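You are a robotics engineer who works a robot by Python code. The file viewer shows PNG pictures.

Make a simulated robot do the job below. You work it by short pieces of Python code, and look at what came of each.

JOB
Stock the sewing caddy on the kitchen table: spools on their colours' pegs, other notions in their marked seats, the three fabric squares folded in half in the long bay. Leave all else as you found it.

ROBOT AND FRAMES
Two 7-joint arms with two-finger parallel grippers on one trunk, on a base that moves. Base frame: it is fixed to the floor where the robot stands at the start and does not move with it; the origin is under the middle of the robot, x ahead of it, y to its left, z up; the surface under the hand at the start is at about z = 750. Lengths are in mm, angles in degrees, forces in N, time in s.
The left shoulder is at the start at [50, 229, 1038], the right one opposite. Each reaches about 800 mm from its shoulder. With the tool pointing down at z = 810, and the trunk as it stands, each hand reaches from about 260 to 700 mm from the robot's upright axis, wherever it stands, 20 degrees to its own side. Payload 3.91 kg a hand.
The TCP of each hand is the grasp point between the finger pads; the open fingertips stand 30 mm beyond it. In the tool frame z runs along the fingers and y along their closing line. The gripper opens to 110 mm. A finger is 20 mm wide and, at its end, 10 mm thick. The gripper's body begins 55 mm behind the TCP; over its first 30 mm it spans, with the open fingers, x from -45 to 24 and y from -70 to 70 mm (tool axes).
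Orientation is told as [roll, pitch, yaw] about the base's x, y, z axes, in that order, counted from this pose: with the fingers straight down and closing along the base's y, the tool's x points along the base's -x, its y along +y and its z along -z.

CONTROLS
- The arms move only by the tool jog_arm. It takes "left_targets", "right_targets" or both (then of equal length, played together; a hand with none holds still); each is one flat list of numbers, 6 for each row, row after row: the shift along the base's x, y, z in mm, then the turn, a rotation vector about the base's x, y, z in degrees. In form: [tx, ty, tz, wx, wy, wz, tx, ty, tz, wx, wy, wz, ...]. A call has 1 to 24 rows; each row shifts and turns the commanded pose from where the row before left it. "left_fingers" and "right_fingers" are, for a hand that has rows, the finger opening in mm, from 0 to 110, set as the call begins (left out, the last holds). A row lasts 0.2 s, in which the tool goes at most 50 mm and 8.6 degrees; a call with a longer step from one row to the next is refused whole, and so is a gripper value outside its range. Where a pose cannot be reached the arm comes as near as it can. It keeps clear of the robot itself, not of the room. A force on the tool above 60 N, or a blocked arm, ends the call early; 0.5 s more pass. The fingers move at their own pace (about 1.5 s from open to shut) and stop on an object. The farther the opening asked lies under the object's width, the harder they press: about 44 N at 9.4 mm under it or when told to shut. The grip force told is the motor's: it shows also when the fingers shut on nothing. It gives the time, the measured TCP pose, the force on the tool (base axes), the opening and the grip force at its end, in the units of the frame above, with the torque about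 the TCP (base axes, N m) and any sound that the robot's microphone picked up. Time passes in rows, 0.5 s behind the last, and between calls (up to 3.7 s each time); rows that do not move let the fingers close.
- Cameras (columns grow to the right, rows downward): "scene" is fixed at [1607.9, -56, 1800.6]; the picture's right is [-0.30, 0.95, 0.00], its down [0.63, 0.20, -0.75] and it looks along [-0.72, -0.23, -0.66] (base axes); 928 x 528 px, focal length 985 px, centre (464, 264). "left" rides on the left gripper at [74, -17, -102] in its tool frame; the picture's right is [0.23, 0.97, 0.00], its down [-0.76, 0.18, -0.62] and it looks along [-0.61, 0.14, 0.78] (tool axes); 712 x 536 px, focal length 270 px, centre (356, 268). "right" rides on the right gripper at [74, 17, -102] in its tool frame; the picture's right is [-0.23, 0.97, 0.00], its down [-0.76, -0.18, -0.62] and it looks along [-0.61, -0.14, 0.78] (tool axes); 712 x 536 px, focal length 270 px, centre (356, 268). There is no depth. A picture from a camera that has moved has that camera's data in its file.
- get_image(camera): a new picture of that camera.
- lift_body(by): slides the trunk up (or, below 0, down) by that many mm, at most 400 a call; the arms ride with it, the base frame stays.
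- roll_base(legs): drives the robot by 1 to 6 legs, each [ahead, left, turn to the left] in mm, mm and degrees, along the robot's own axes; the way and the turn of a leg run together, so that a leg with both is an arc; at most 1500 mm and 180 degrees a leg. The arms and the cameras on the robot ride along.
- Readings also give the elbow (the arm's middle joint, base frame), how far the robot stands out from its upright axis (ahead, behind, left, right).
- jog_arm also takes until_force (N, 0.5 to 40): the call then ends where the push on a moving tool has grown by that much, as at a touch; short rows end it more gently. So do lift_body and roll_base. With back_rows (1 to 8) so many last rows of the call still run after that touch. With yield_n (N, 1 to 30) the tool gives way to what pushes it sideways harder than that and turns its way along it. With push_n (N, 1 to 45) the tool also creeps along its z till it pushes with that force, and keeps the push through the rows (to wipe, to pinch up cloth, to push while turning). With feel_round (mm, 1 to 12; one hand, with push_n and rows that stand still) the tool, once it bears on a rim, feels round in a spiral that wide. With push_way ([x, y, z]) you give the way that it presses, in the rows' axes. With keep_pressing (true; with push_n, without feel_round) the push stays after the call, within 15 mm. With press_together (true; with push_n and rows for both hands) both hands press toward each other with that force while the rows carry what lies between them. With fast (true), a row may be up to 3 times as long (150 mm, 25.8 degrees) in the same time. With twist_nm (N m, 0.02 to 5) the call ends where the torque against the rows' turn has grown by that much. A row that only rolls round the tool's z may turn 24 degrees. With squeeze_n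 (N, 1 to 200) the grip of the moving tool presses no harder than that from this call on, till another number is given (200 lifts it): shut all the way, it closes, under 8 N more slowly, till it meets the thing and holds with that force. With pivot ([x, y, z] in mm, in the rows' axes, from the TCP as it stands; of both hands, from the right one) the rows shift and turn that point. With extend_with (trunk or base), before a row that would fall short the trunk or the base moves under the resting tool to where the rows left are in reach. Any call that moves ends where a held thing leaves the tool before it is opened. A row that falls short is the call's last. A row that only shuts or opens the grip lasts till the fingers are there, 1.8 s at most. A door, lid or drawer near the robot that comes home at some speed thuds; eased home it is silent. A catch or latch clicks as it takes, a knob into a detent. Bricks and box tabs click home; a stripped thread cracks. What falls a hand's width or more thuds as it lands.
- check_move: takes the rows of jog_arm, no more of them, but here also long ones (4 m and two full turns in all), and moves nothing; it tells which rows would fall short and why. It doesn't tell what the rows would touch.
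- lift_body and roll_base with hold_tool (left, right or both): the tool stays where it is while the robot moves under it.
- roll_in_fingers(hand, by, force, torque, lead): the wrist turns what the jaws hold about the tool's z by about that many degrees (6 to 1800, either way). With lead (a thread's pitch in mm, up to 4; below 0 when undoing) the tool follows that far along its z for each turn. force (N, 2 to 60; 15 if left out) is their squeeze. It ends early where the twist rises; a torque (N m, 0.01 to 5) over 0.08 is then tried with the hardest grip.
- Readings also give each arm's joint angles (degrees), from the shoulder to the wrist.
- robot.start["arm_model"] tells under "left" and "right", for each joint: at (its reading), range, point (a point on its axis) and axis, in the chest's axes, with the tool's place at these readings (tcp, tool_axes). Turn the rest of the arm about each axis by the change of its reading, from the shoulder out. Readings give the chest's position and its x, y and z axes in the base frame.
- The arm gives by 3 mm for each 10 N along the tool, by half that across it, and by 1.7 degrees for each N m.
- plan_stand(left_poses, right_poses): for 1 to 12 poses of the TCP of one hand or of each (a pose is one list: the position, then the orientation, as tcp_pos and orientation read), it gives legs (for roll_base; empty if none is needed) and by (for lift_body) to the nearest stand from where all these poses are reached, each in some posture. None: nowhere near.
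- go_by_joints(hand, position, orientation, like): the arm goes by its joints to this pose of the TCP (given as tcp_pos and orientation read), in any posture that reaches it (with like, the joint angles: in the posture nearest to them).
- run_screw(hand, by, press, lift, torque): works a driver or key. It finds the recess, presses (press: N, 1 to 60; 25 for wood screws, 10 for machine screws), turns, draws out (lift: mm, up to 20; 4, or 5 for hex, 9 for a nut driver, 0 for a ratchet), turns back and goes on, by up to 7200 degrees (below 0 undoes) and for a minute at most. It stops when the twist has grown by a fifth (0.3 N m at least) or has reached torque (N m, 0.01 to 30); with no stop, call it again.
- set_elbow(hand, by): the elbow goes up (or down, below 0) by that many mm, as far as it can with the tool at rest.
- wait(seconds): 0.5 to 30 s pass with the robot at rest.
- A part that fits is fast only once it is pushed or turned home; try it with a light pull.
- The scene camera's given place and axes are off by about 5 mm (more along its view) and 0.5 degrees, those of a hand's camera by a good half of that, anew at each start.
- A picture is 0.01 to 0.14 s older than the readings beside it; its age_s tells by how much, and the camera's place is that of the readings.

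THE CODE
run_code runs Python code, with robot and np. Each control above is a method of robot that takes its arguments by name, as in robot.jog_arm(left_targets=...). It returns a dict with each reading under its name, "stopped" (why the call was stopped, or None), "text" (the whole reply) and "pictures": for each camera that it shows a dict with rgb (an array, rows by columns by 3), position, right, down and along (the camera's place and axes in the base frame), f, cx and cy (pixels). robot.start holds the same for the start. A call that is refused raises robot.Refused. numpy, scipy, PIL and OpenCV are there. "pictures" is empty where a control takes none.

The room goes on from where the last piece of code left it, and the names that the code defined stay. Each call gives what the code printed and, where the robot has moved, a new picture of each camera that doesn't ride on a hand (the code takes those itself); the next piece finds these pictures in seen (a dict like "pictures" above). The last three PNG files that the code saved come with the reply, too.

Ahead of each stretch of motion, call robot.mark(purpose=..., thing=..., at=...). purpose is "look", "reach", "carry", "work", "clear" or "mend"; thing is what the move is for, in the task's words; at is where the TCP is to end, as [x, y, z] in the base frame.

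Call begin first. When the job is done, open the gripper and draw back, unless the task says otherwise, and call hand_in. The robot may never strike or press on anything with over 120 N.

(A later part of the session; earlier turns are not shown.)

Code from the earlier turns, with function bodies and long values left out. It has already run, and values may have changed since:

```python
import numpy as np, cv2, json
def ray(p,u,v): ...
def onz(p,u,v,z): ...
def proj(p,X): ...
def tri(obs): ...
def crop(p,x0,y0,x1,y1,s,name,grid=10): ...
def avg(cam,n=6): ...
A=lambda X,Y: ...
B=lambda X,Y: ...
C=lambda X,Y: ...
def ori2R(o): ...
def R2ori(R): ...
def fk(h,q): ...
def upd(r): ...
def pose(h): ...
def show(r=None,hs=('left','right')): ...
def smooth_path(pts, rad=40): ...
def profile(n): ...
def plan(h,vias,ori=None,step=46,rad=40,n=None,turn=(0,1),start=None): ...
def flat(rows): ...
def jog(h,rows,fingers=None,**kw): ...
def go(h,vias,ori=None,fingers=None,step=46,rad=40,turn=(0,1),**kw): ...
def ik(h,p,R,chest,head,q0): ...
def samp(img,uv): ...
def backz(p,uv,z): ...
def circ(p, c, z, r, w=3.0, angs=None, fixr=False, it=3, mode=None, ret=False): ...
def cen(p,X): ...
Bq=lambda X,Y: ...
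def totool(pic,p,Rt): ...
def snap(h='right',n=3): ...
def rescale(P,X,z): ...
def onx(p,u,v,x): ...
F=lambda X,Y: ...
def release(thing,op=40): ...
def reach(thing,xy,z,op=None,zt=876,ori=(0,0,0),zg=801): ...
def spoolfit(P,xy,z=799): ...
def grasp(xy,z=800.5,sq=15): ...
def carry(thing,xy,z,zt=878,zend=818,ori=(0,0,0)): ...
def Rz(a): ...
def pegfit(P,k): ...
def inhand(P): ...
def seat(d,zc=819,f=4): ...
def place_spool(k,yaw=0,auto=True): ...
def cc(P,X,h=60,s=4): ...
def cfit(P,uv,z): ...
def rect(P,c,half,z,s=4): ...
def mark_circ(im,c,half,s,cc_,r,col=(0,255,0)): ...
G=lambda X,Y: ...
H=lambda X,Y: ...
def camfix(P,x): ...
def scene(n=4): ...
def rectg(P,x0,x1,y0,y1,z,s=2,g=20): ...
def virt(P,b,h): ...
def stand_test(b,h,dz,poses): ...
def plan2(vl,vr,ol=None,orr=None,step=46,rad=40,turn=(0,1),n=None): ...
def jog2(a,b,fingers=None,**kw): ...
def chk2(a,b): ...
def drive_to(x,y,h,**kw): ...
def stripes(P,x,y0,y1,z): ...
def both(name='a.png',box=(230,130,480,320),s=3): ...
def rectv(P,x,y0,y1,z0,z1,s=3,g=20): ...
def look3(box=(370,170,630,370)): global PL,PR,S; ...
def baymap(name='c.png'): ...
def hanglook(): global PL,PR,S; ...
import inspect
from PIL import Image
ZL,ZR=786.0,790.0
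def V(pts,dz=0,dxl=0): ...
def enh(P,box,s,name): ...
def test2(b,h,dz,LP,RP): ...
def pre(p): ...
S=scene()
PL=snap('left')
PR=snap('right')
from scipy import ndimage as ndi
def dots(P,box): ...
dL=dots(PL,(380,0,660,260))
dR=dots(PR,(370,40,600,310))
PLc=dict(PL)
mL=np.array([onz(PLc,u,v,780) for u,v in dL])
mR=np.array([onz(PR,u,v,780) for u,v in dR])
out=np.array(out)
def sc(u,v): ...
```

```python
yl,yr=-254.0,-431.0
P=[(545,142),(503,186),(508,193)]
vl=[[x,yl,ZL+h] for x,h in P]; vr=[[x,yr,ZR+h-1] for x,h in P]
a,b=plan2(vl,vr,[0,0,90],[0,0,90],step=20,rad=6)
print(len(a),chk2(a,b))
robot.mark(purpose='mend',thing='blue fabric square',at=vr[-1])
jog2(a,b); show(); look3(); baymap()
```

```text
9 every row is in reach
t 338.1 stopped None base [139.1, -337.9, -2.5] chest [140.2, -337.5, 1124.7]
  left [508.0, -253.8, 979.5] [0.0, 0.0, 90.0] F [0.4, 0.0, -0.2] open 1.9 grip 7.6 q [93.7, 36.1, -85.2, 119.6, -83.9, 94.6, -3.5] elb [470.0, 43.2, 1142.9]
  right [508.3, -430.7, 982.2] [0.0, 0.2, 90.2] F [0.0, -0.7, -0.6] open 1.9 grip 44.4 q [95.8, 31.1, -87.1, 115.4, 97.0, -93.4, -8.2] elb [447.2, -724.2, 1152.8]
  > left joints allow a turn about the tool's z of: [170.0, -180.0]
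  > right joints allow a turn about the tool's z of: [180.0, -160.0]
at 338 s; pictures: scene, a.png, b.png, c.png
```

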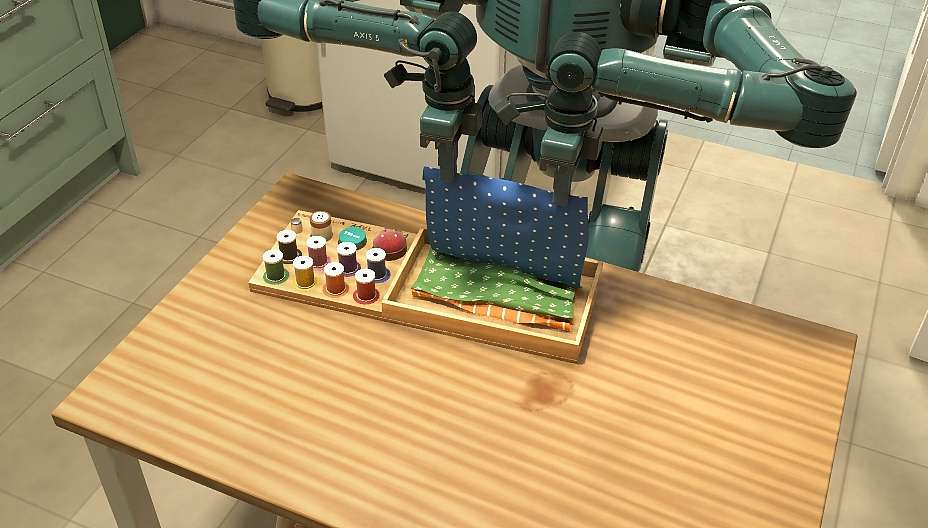

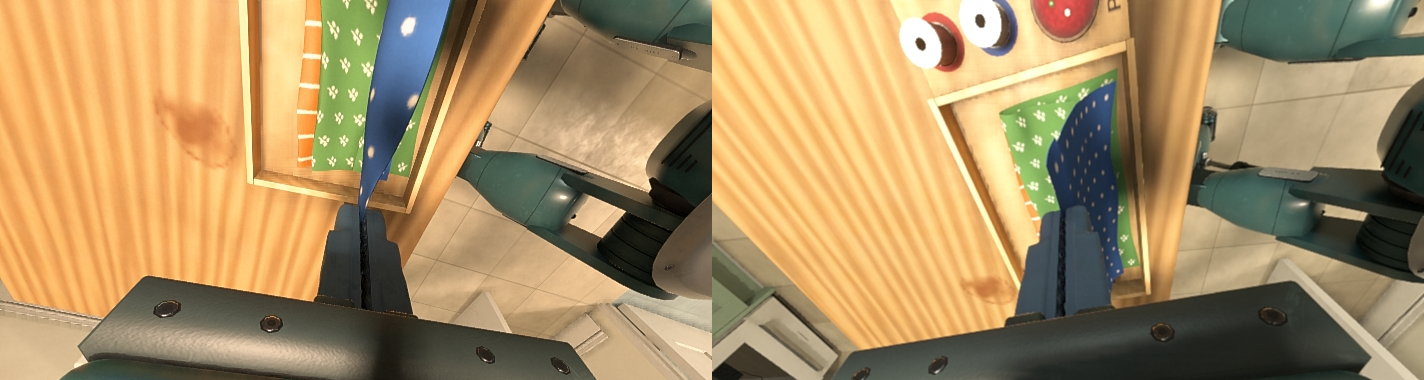

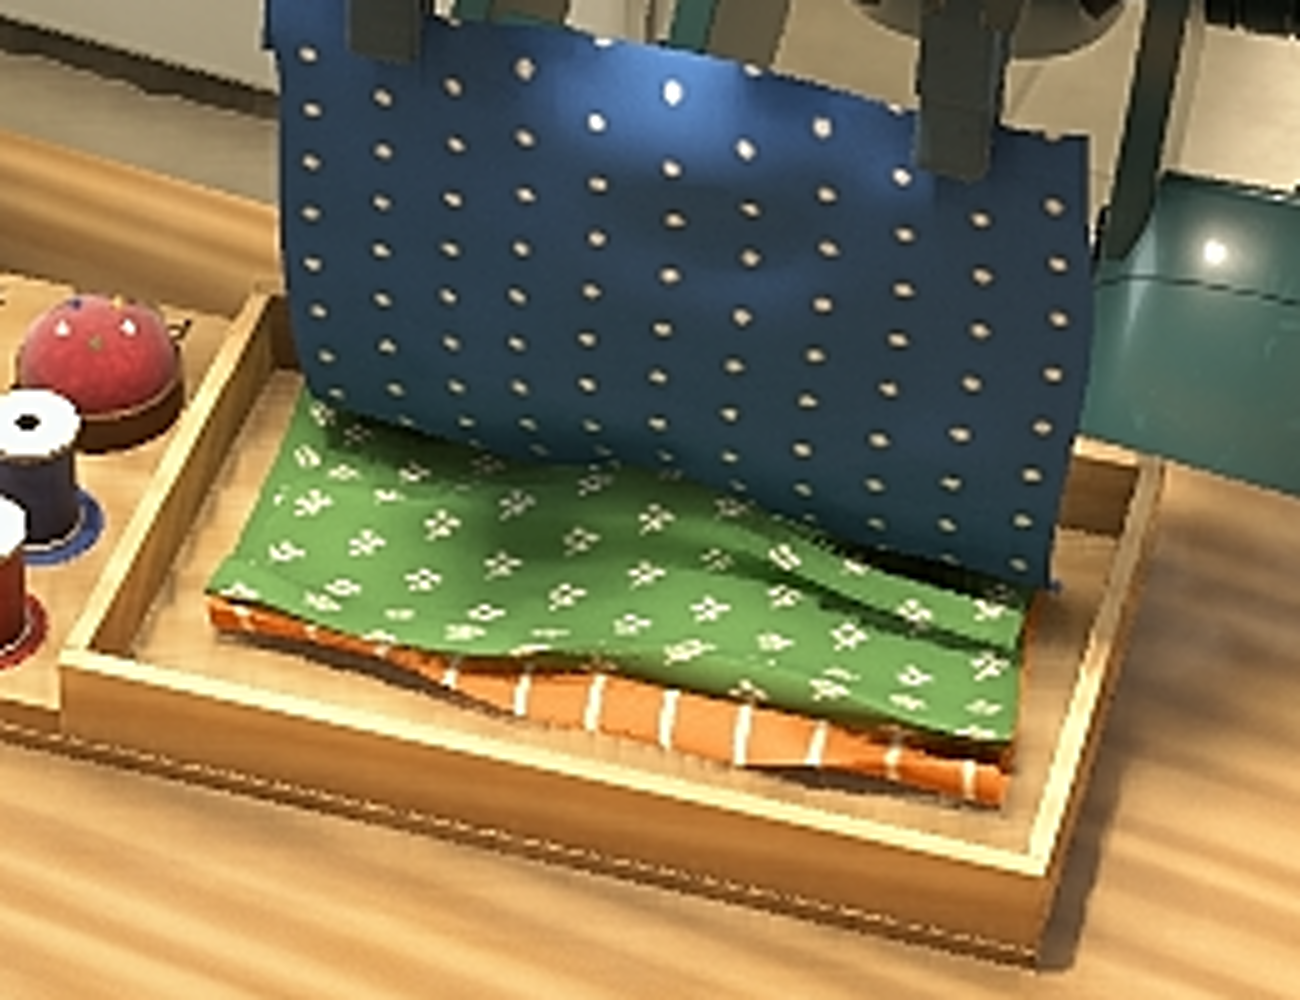

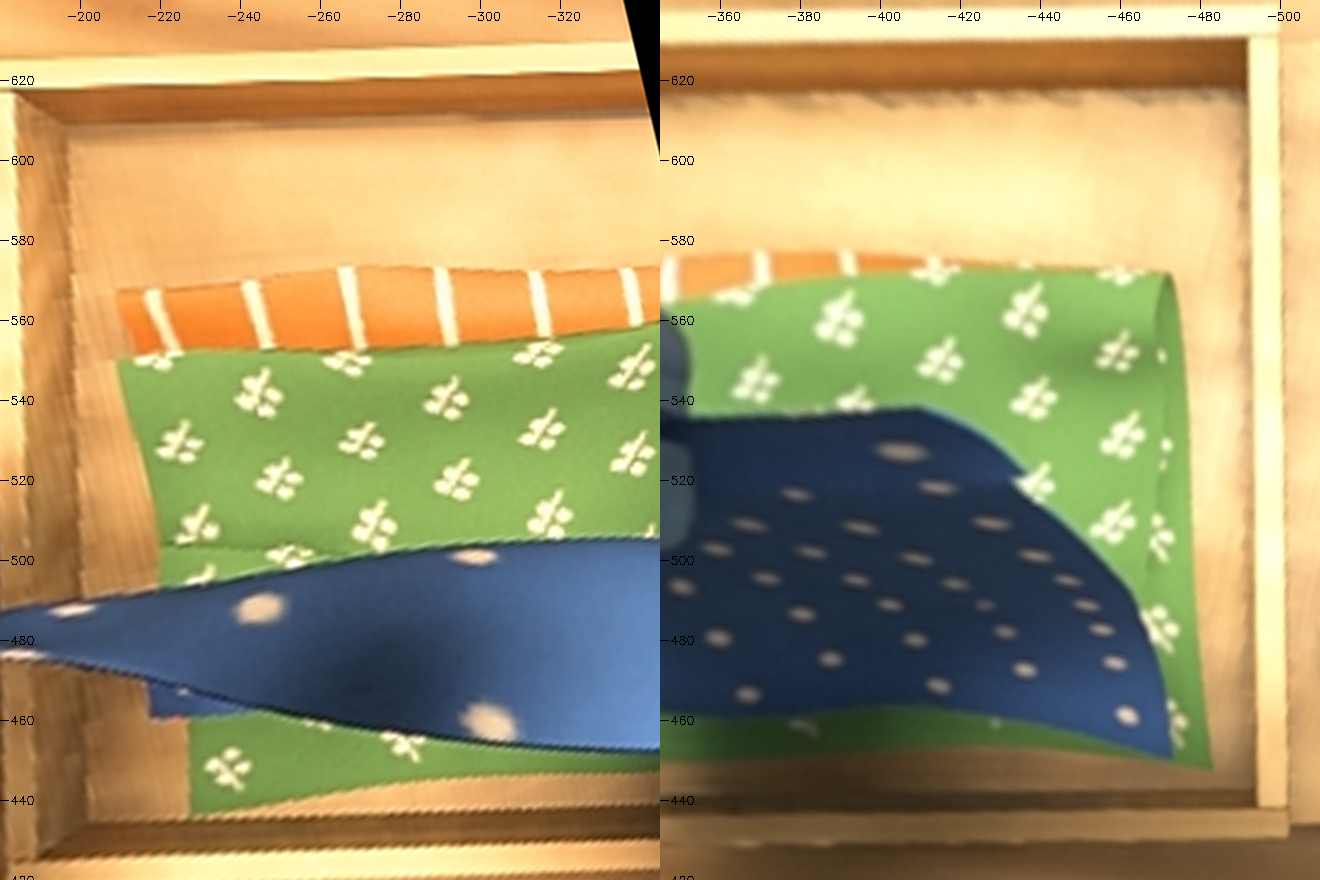

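```python
a=np.array([[0,0,3],[1,0,5],[1,0,4]],float); a=np.hstack([a,np.zeros((3,3))]); b=a.copy(); b[:,2]*=14/12
jog2(a,b); show(); look3(); baymap()
```

```text
t 339.3 stopped None base [139.1, -337.9, -2.5] chest [140.2, -337.5, 1124.7]
  left [509.9, -254.2, 990.9] [0.0, 0.0, 90.0] F [0.3, 0.1, -0.4] open 1.9 grip 7.6 q [94.8, 35.8, -84.2, 118.7, -82.4, 95.7, -3.9] elb [469.9, 42.1, 1149.0]
  right [510.0, -430.8, 996.2] [0.0, 0.2, 90.3] F [-0.3, -0.6, -0.4] open 1.9 grip 44.6 q [97.0, 31.0, -85.9, 114.6, 98.7, -94.6, -8.7] elb [447.1, -723.1, 1160.2]
  > left joints allow a turn about the tool's z of: [160.0, -180.0]
  > right joints allow a turn about the tool's z of: [180.0, -160.0]
at 340 s; pictures: scene, a.png, b.png, c.png
```

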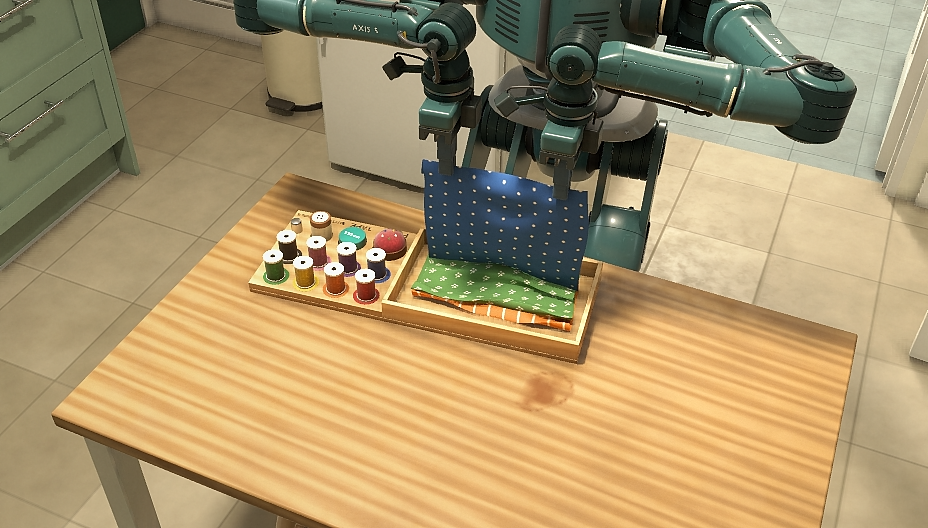

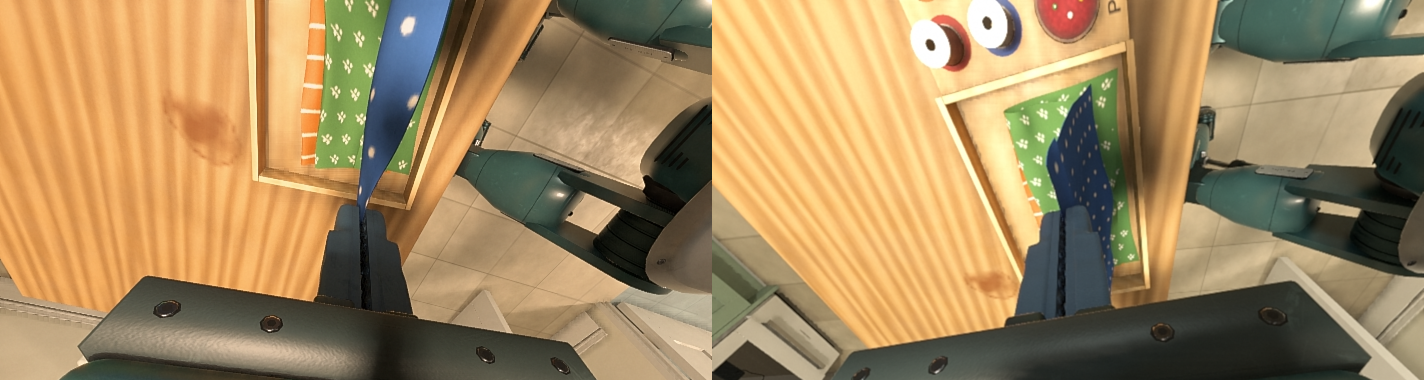

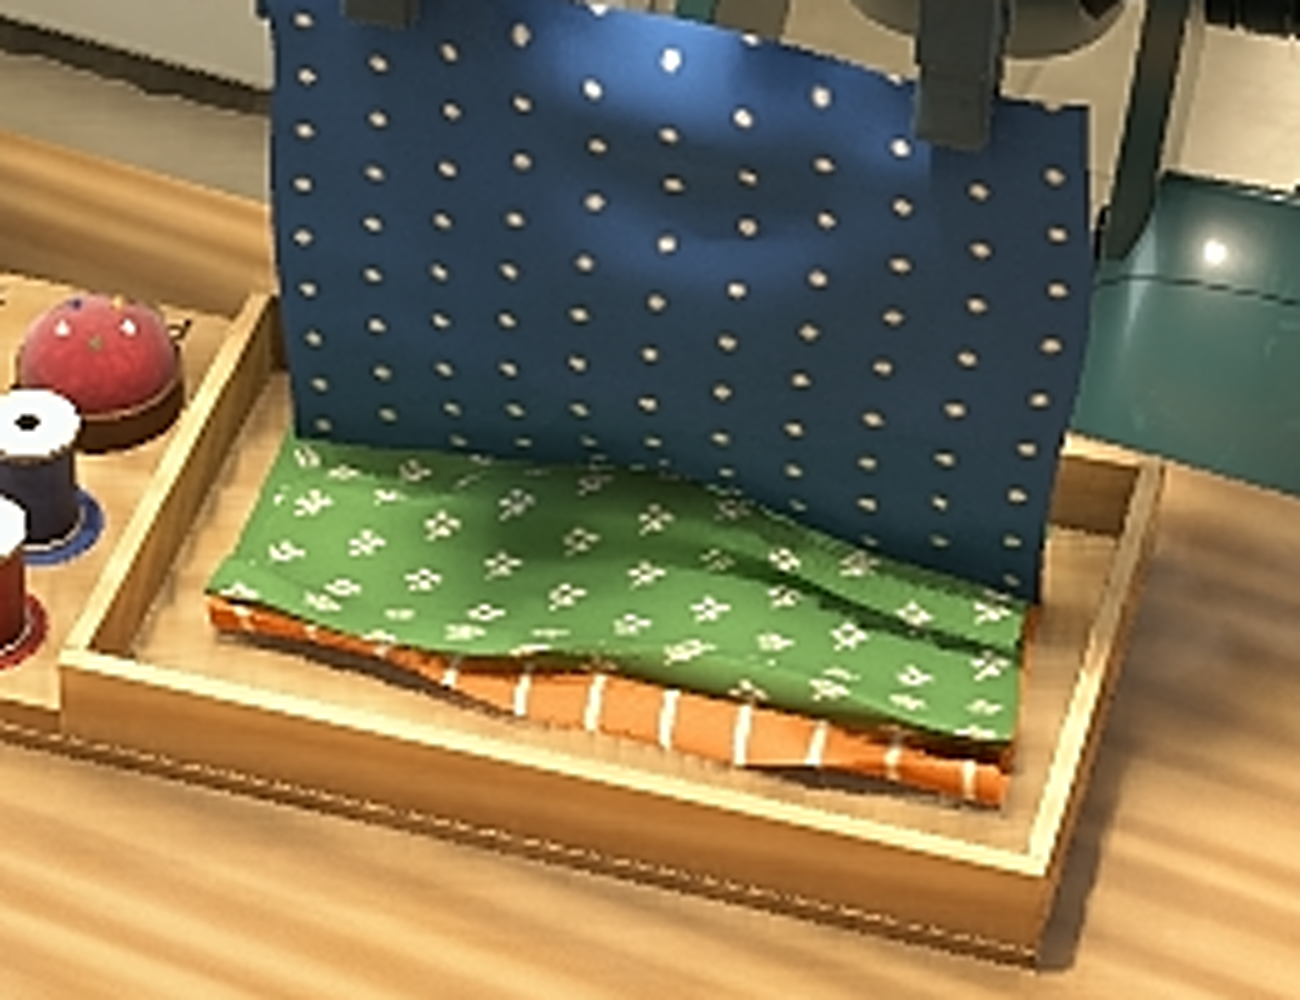

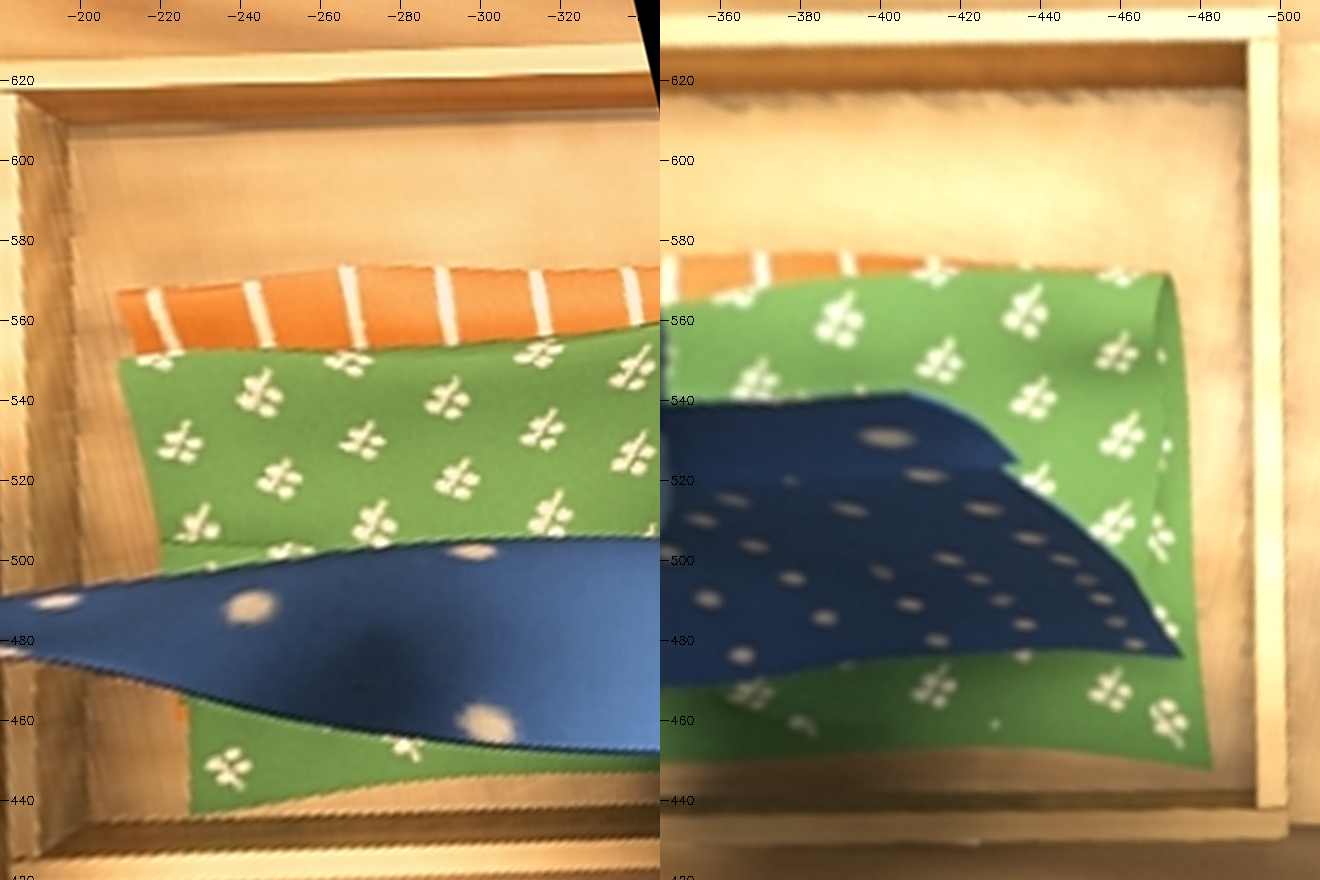

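```python
for z in (766,770): print(onz(S,578.4,290.6,z))
Image.fromarray(rectg(PR,420,540,-500,-190,768,4)).save('a.png')
enh(PR,(370,130,450,300),7,'b.png')
```

```text
[ 475.81 -224.66  766.  ]
[ 480.19 -224.07  770.  ]
at 340 s; pictures: a.png, b.png
```

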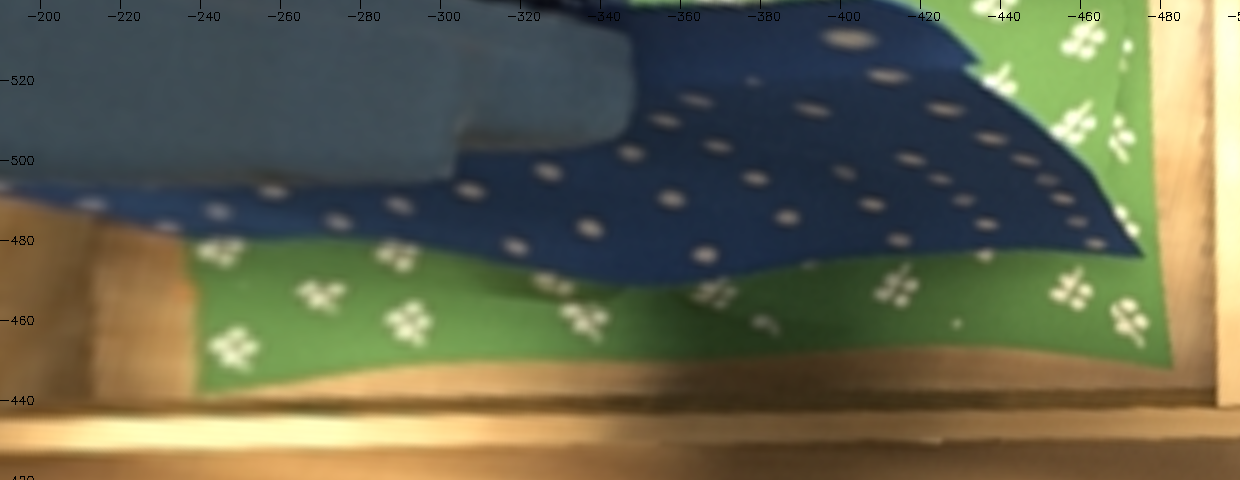

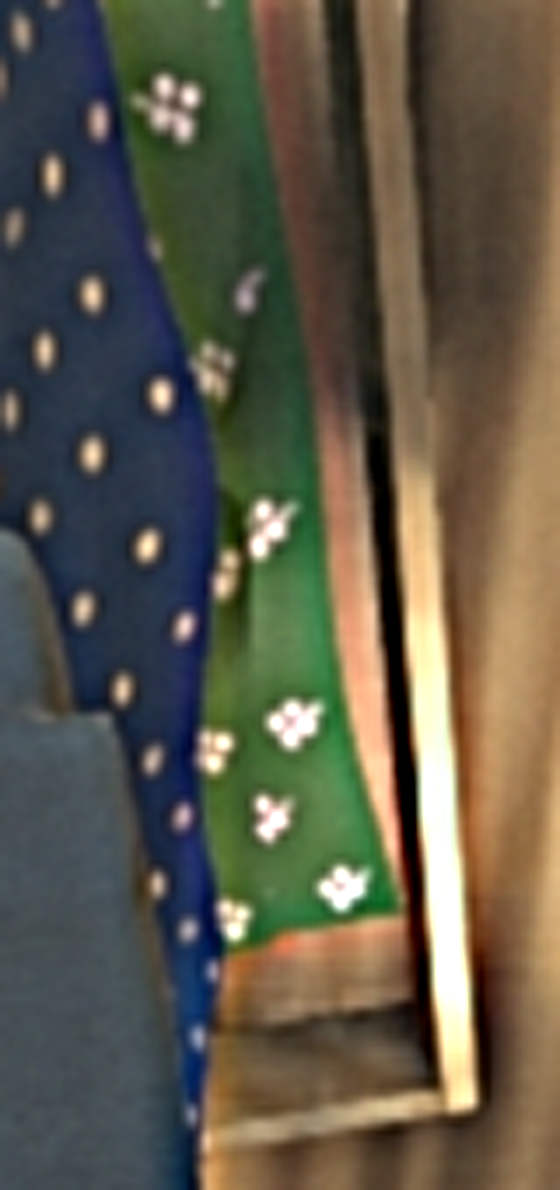

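```python
P=[(545,162),(598,102),(592,80),(562,66),(534,43)]
vl=[[x,yl,ZL+h] for x,h in P]; vr=[[x-2,yr,ZR+h-1] for x,h in P]
a,b=plan2(vl,vr,[0,0,90],[0,0,90],step=16,rad=10)
print(len(a),chk2(a,b))
robot.mark(purpose='work',thing='blue fabric square',at=[543,yr,ZR+3])
jog2(a,b); show(); look3(); baymap()
```

```text
17 every row is in reach
t 343.7 stopped None base [139.1, -337.9, -2.5] chest [140.2, -337.4, 1125.4]
  left [534.1, -253.8, 828.8] [0.0, -0.1, 89.9] F [0.5, 0.0, 0.4] open 1.9 grip 7.1 q [78.7, 34.2, -97.1, 111.1, -103.8, 81.2, -8.9] elb [468.9, 35.0, 1070.1]
  right [532.6, -430.7, 831.8] [0.2, 0.0, 89.7] F [0.0, -0.5, -0.6] open 1.9 grip 43.6 q [80.7, 29.0, -98.5, 107.4, 78.4, -80.2, -12.4] elb [450.0, -714.0, 1076.9]
  > left joints allow a turn about the tool's z of: [160.0, -190.0]
  > right joints allow a turn about the tool's z of: [190.0, -160.0]
at 344 s; pictures: scene, a.png, b.png, c.png
```

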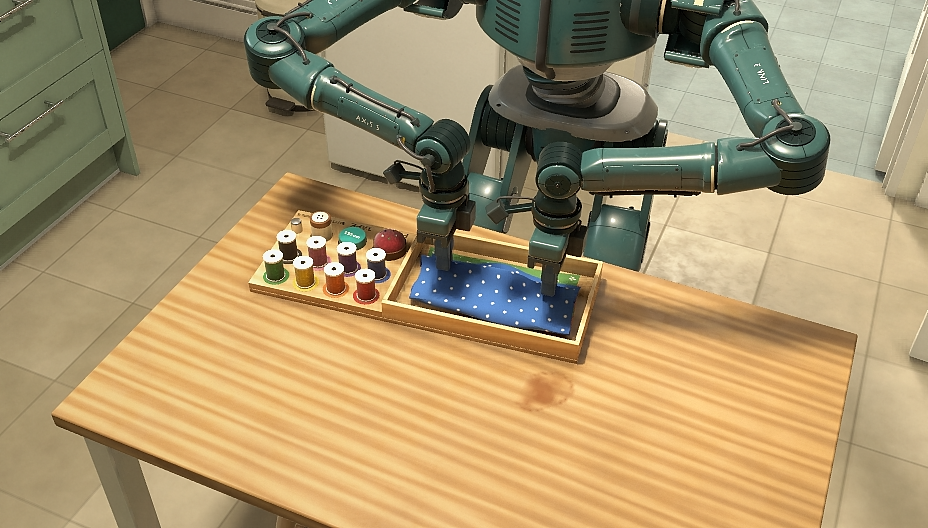

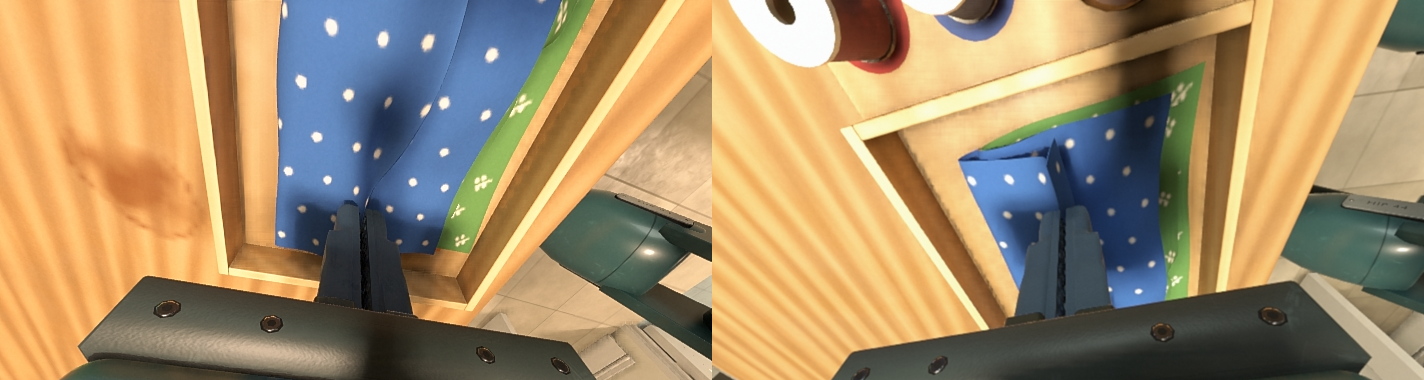

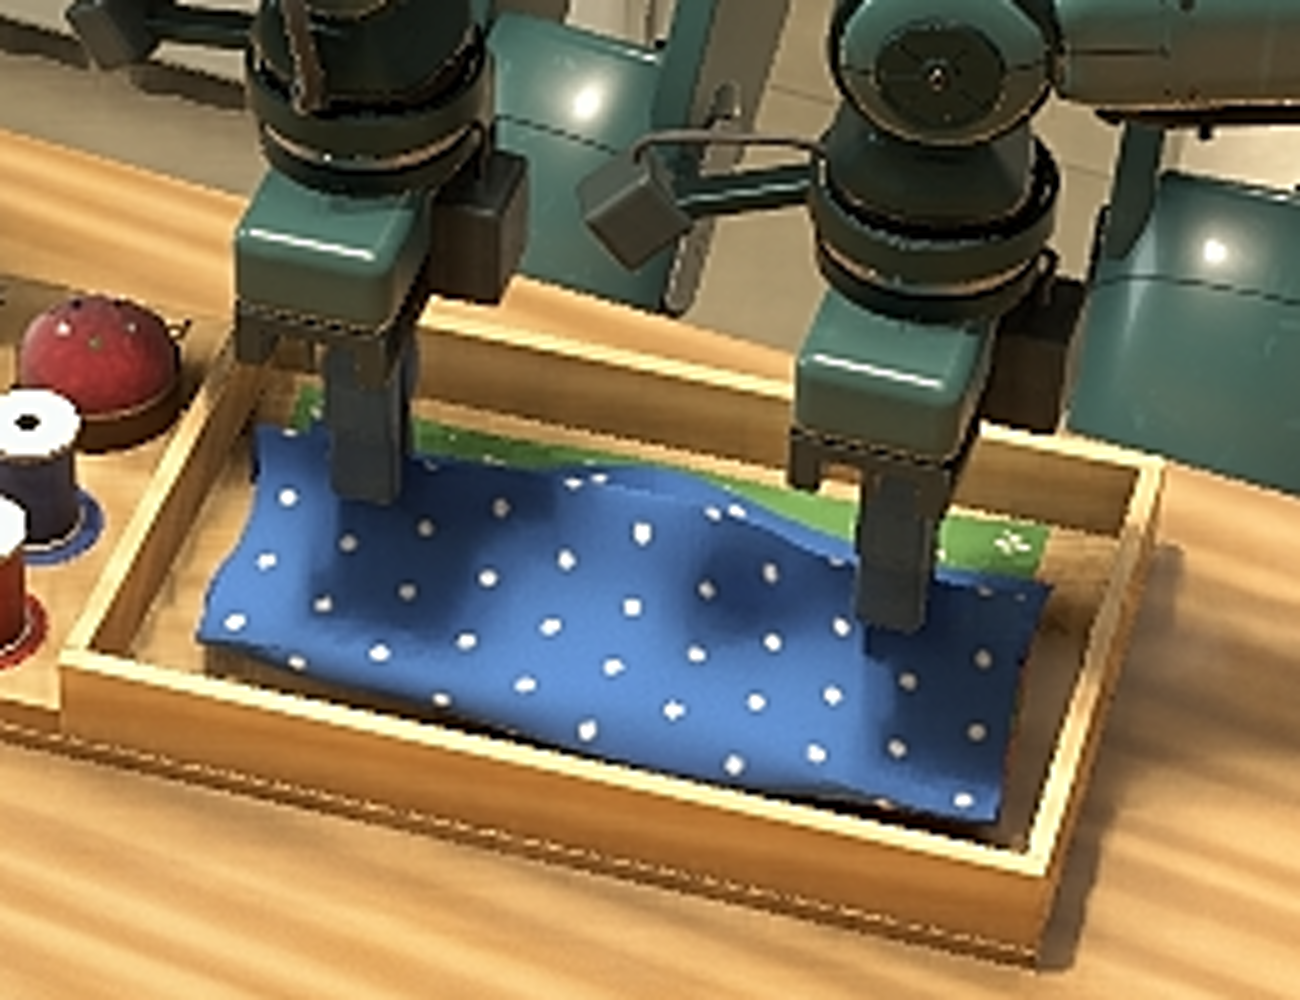

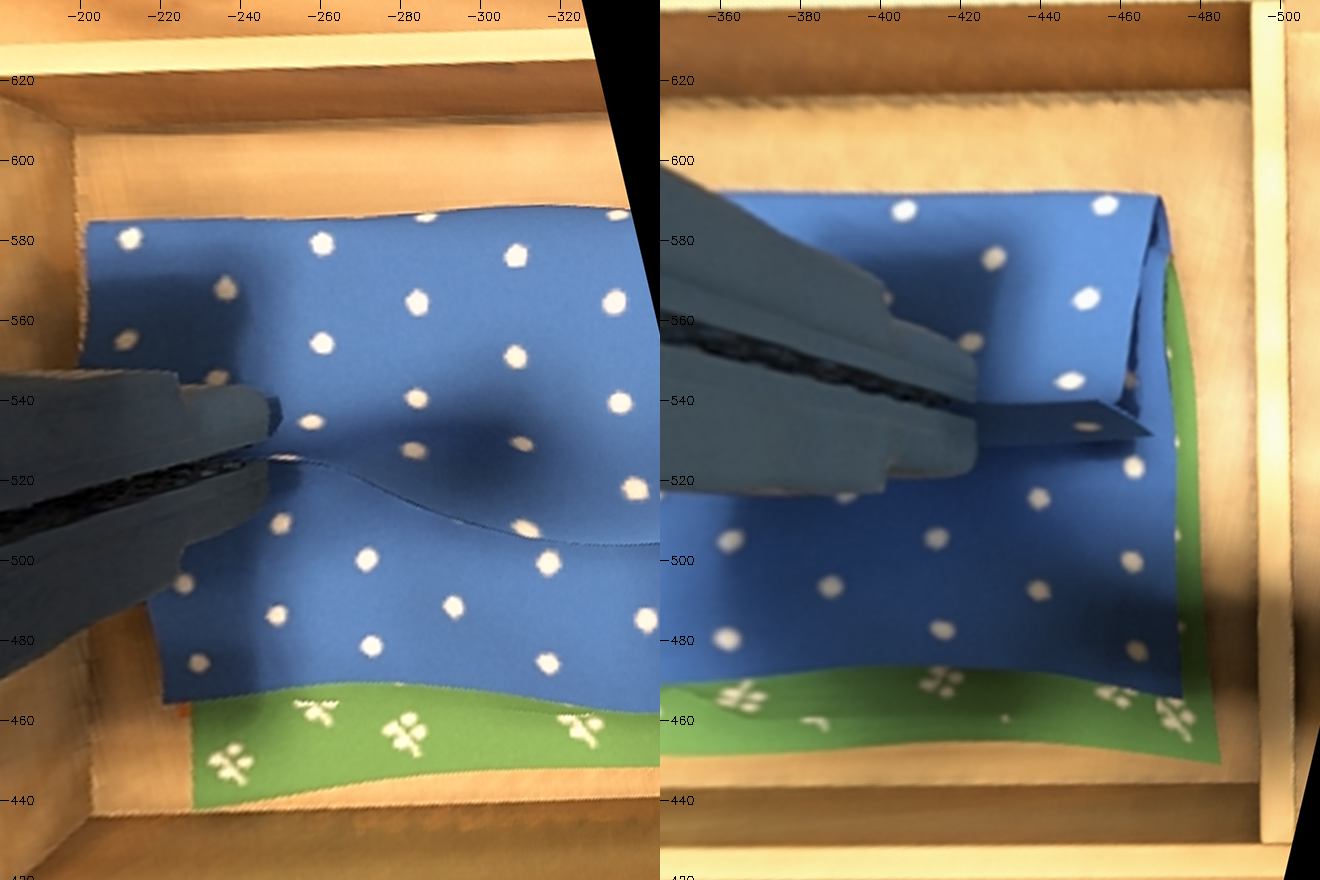

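```python
a=np.array([[4,0,-3],[5,0,-9],[4,0,-12],[0.5,0,-9],[0,0,-5.3]],float); a=np.hstack([a,np.zeros((5,3))])
jog2(a,a); show(); look3(); baymap()
```

```text
t 345.1 stopped None base [139.1, -337.9, -2.5] chest [140.2, -337.4, 1125.4]
  left [546.8, -253.7, 790.7] [0.0, -0.2, 89.9] F [0.3, 0.2, 0.5] open 1.9 grip 7.3 q [75.1, 32.6, -98.9, 105.4, -107.1, 77.5, -11.8] elb [468.9, 27.0, 1052.1]
  right [545.7, -431.0, 793.1] [0.1, 0.1, 89.8] F [-0.2, -0.8, 1.0] open 1.9 grip 43.7 q [76.9, 27.3, -100.3, 101.6, 75.0, -76.8, -15.3] elb [450.0, -706.0, 1057.1]
  > left joints allow a turn about the tool's z of: [160.0, -190.0]
  > right joints allow a turn about the tool's z of: [210.0, -160.0]
at 345 s; pictures: scene, a.png, b.png, c.png
```

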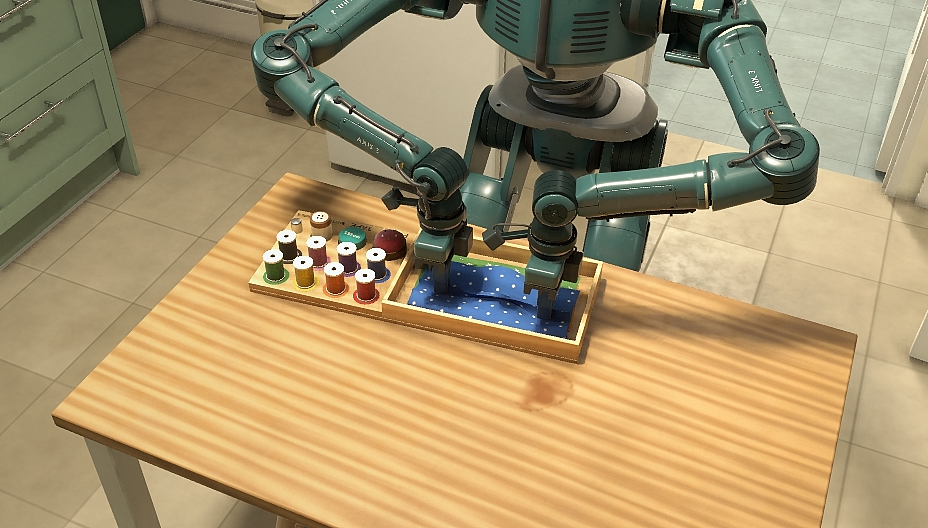

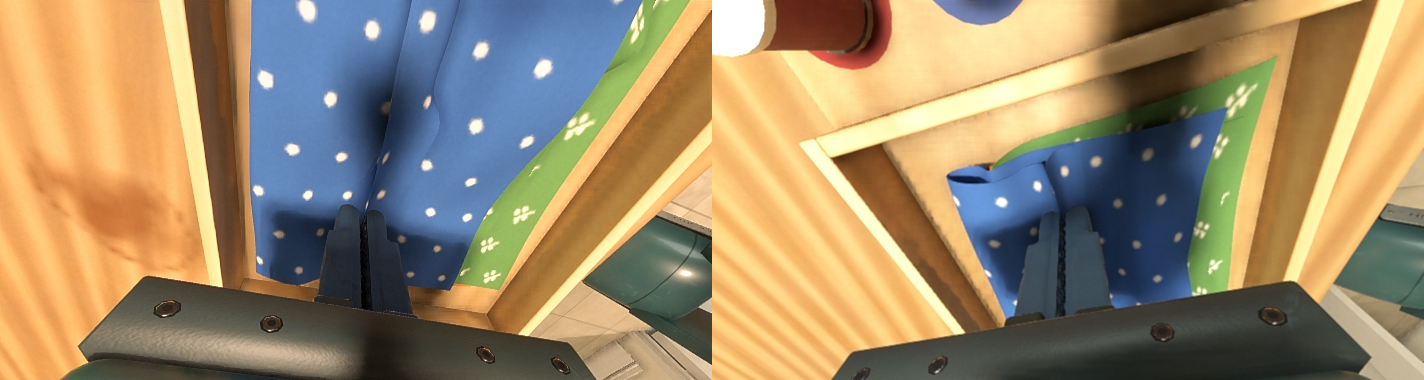

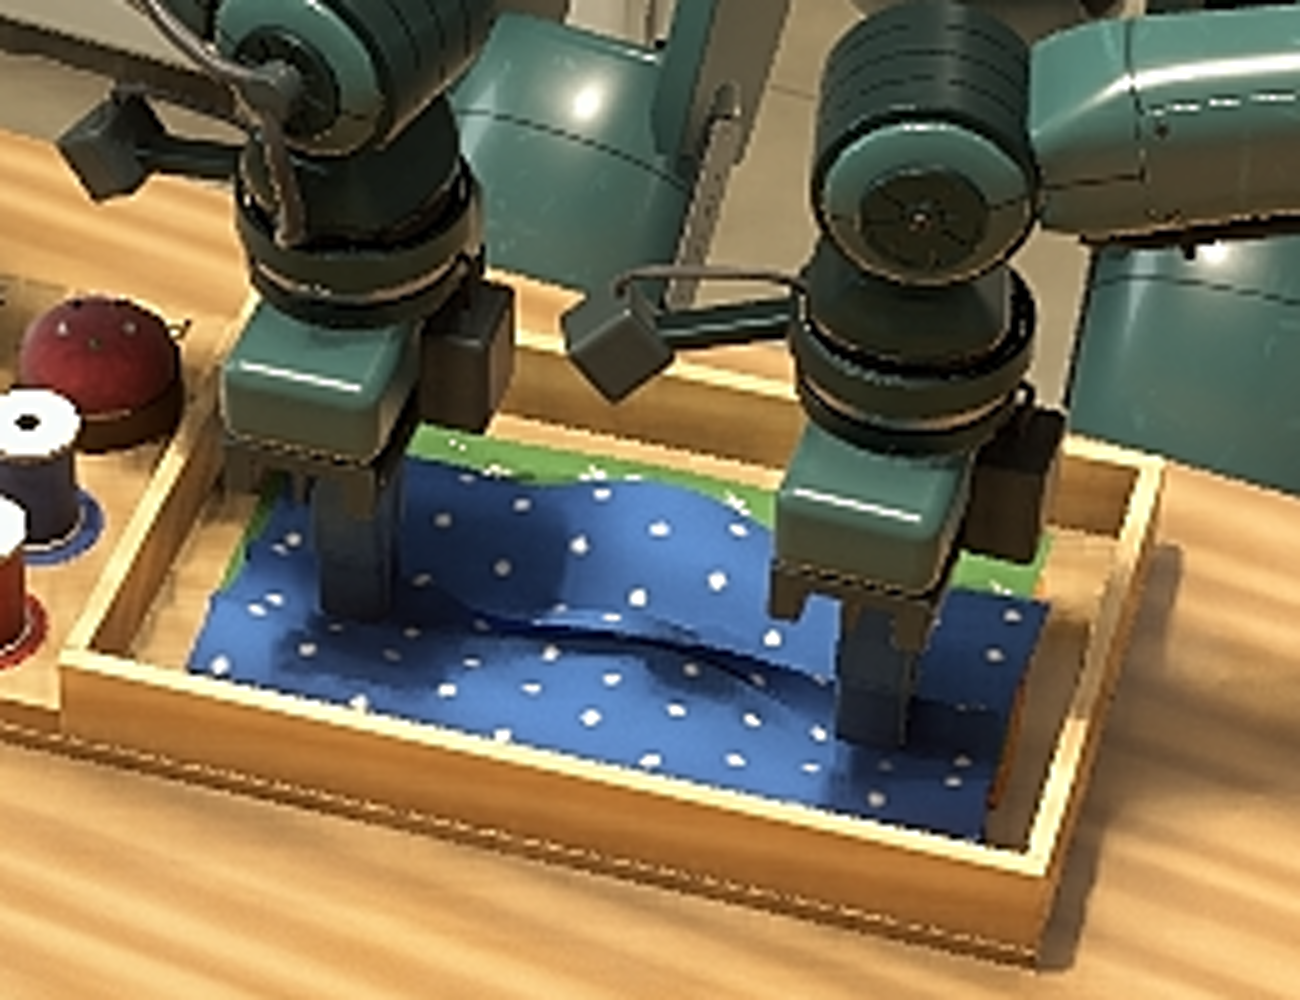

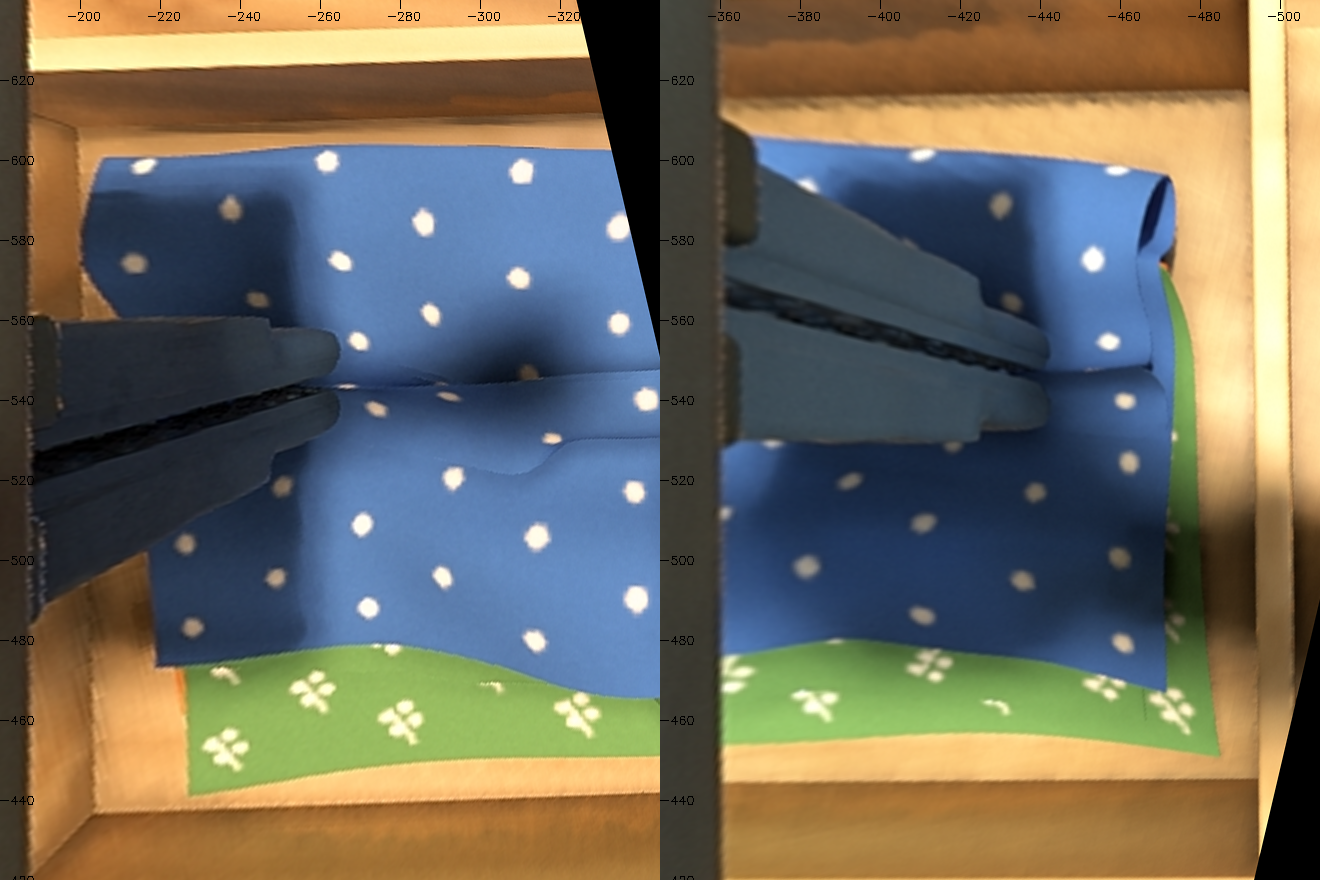

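```python
enh(PL,(330,0,680,300),3,'a.png')
Image.fromarray(rectg(PL,440,620,-400,-200,768,6)).save('b.png')
crop(S,420,260,580,330,8,'c.png',0)
```

```text
at 345 s; pictures: a.png, b.png, c.png
```

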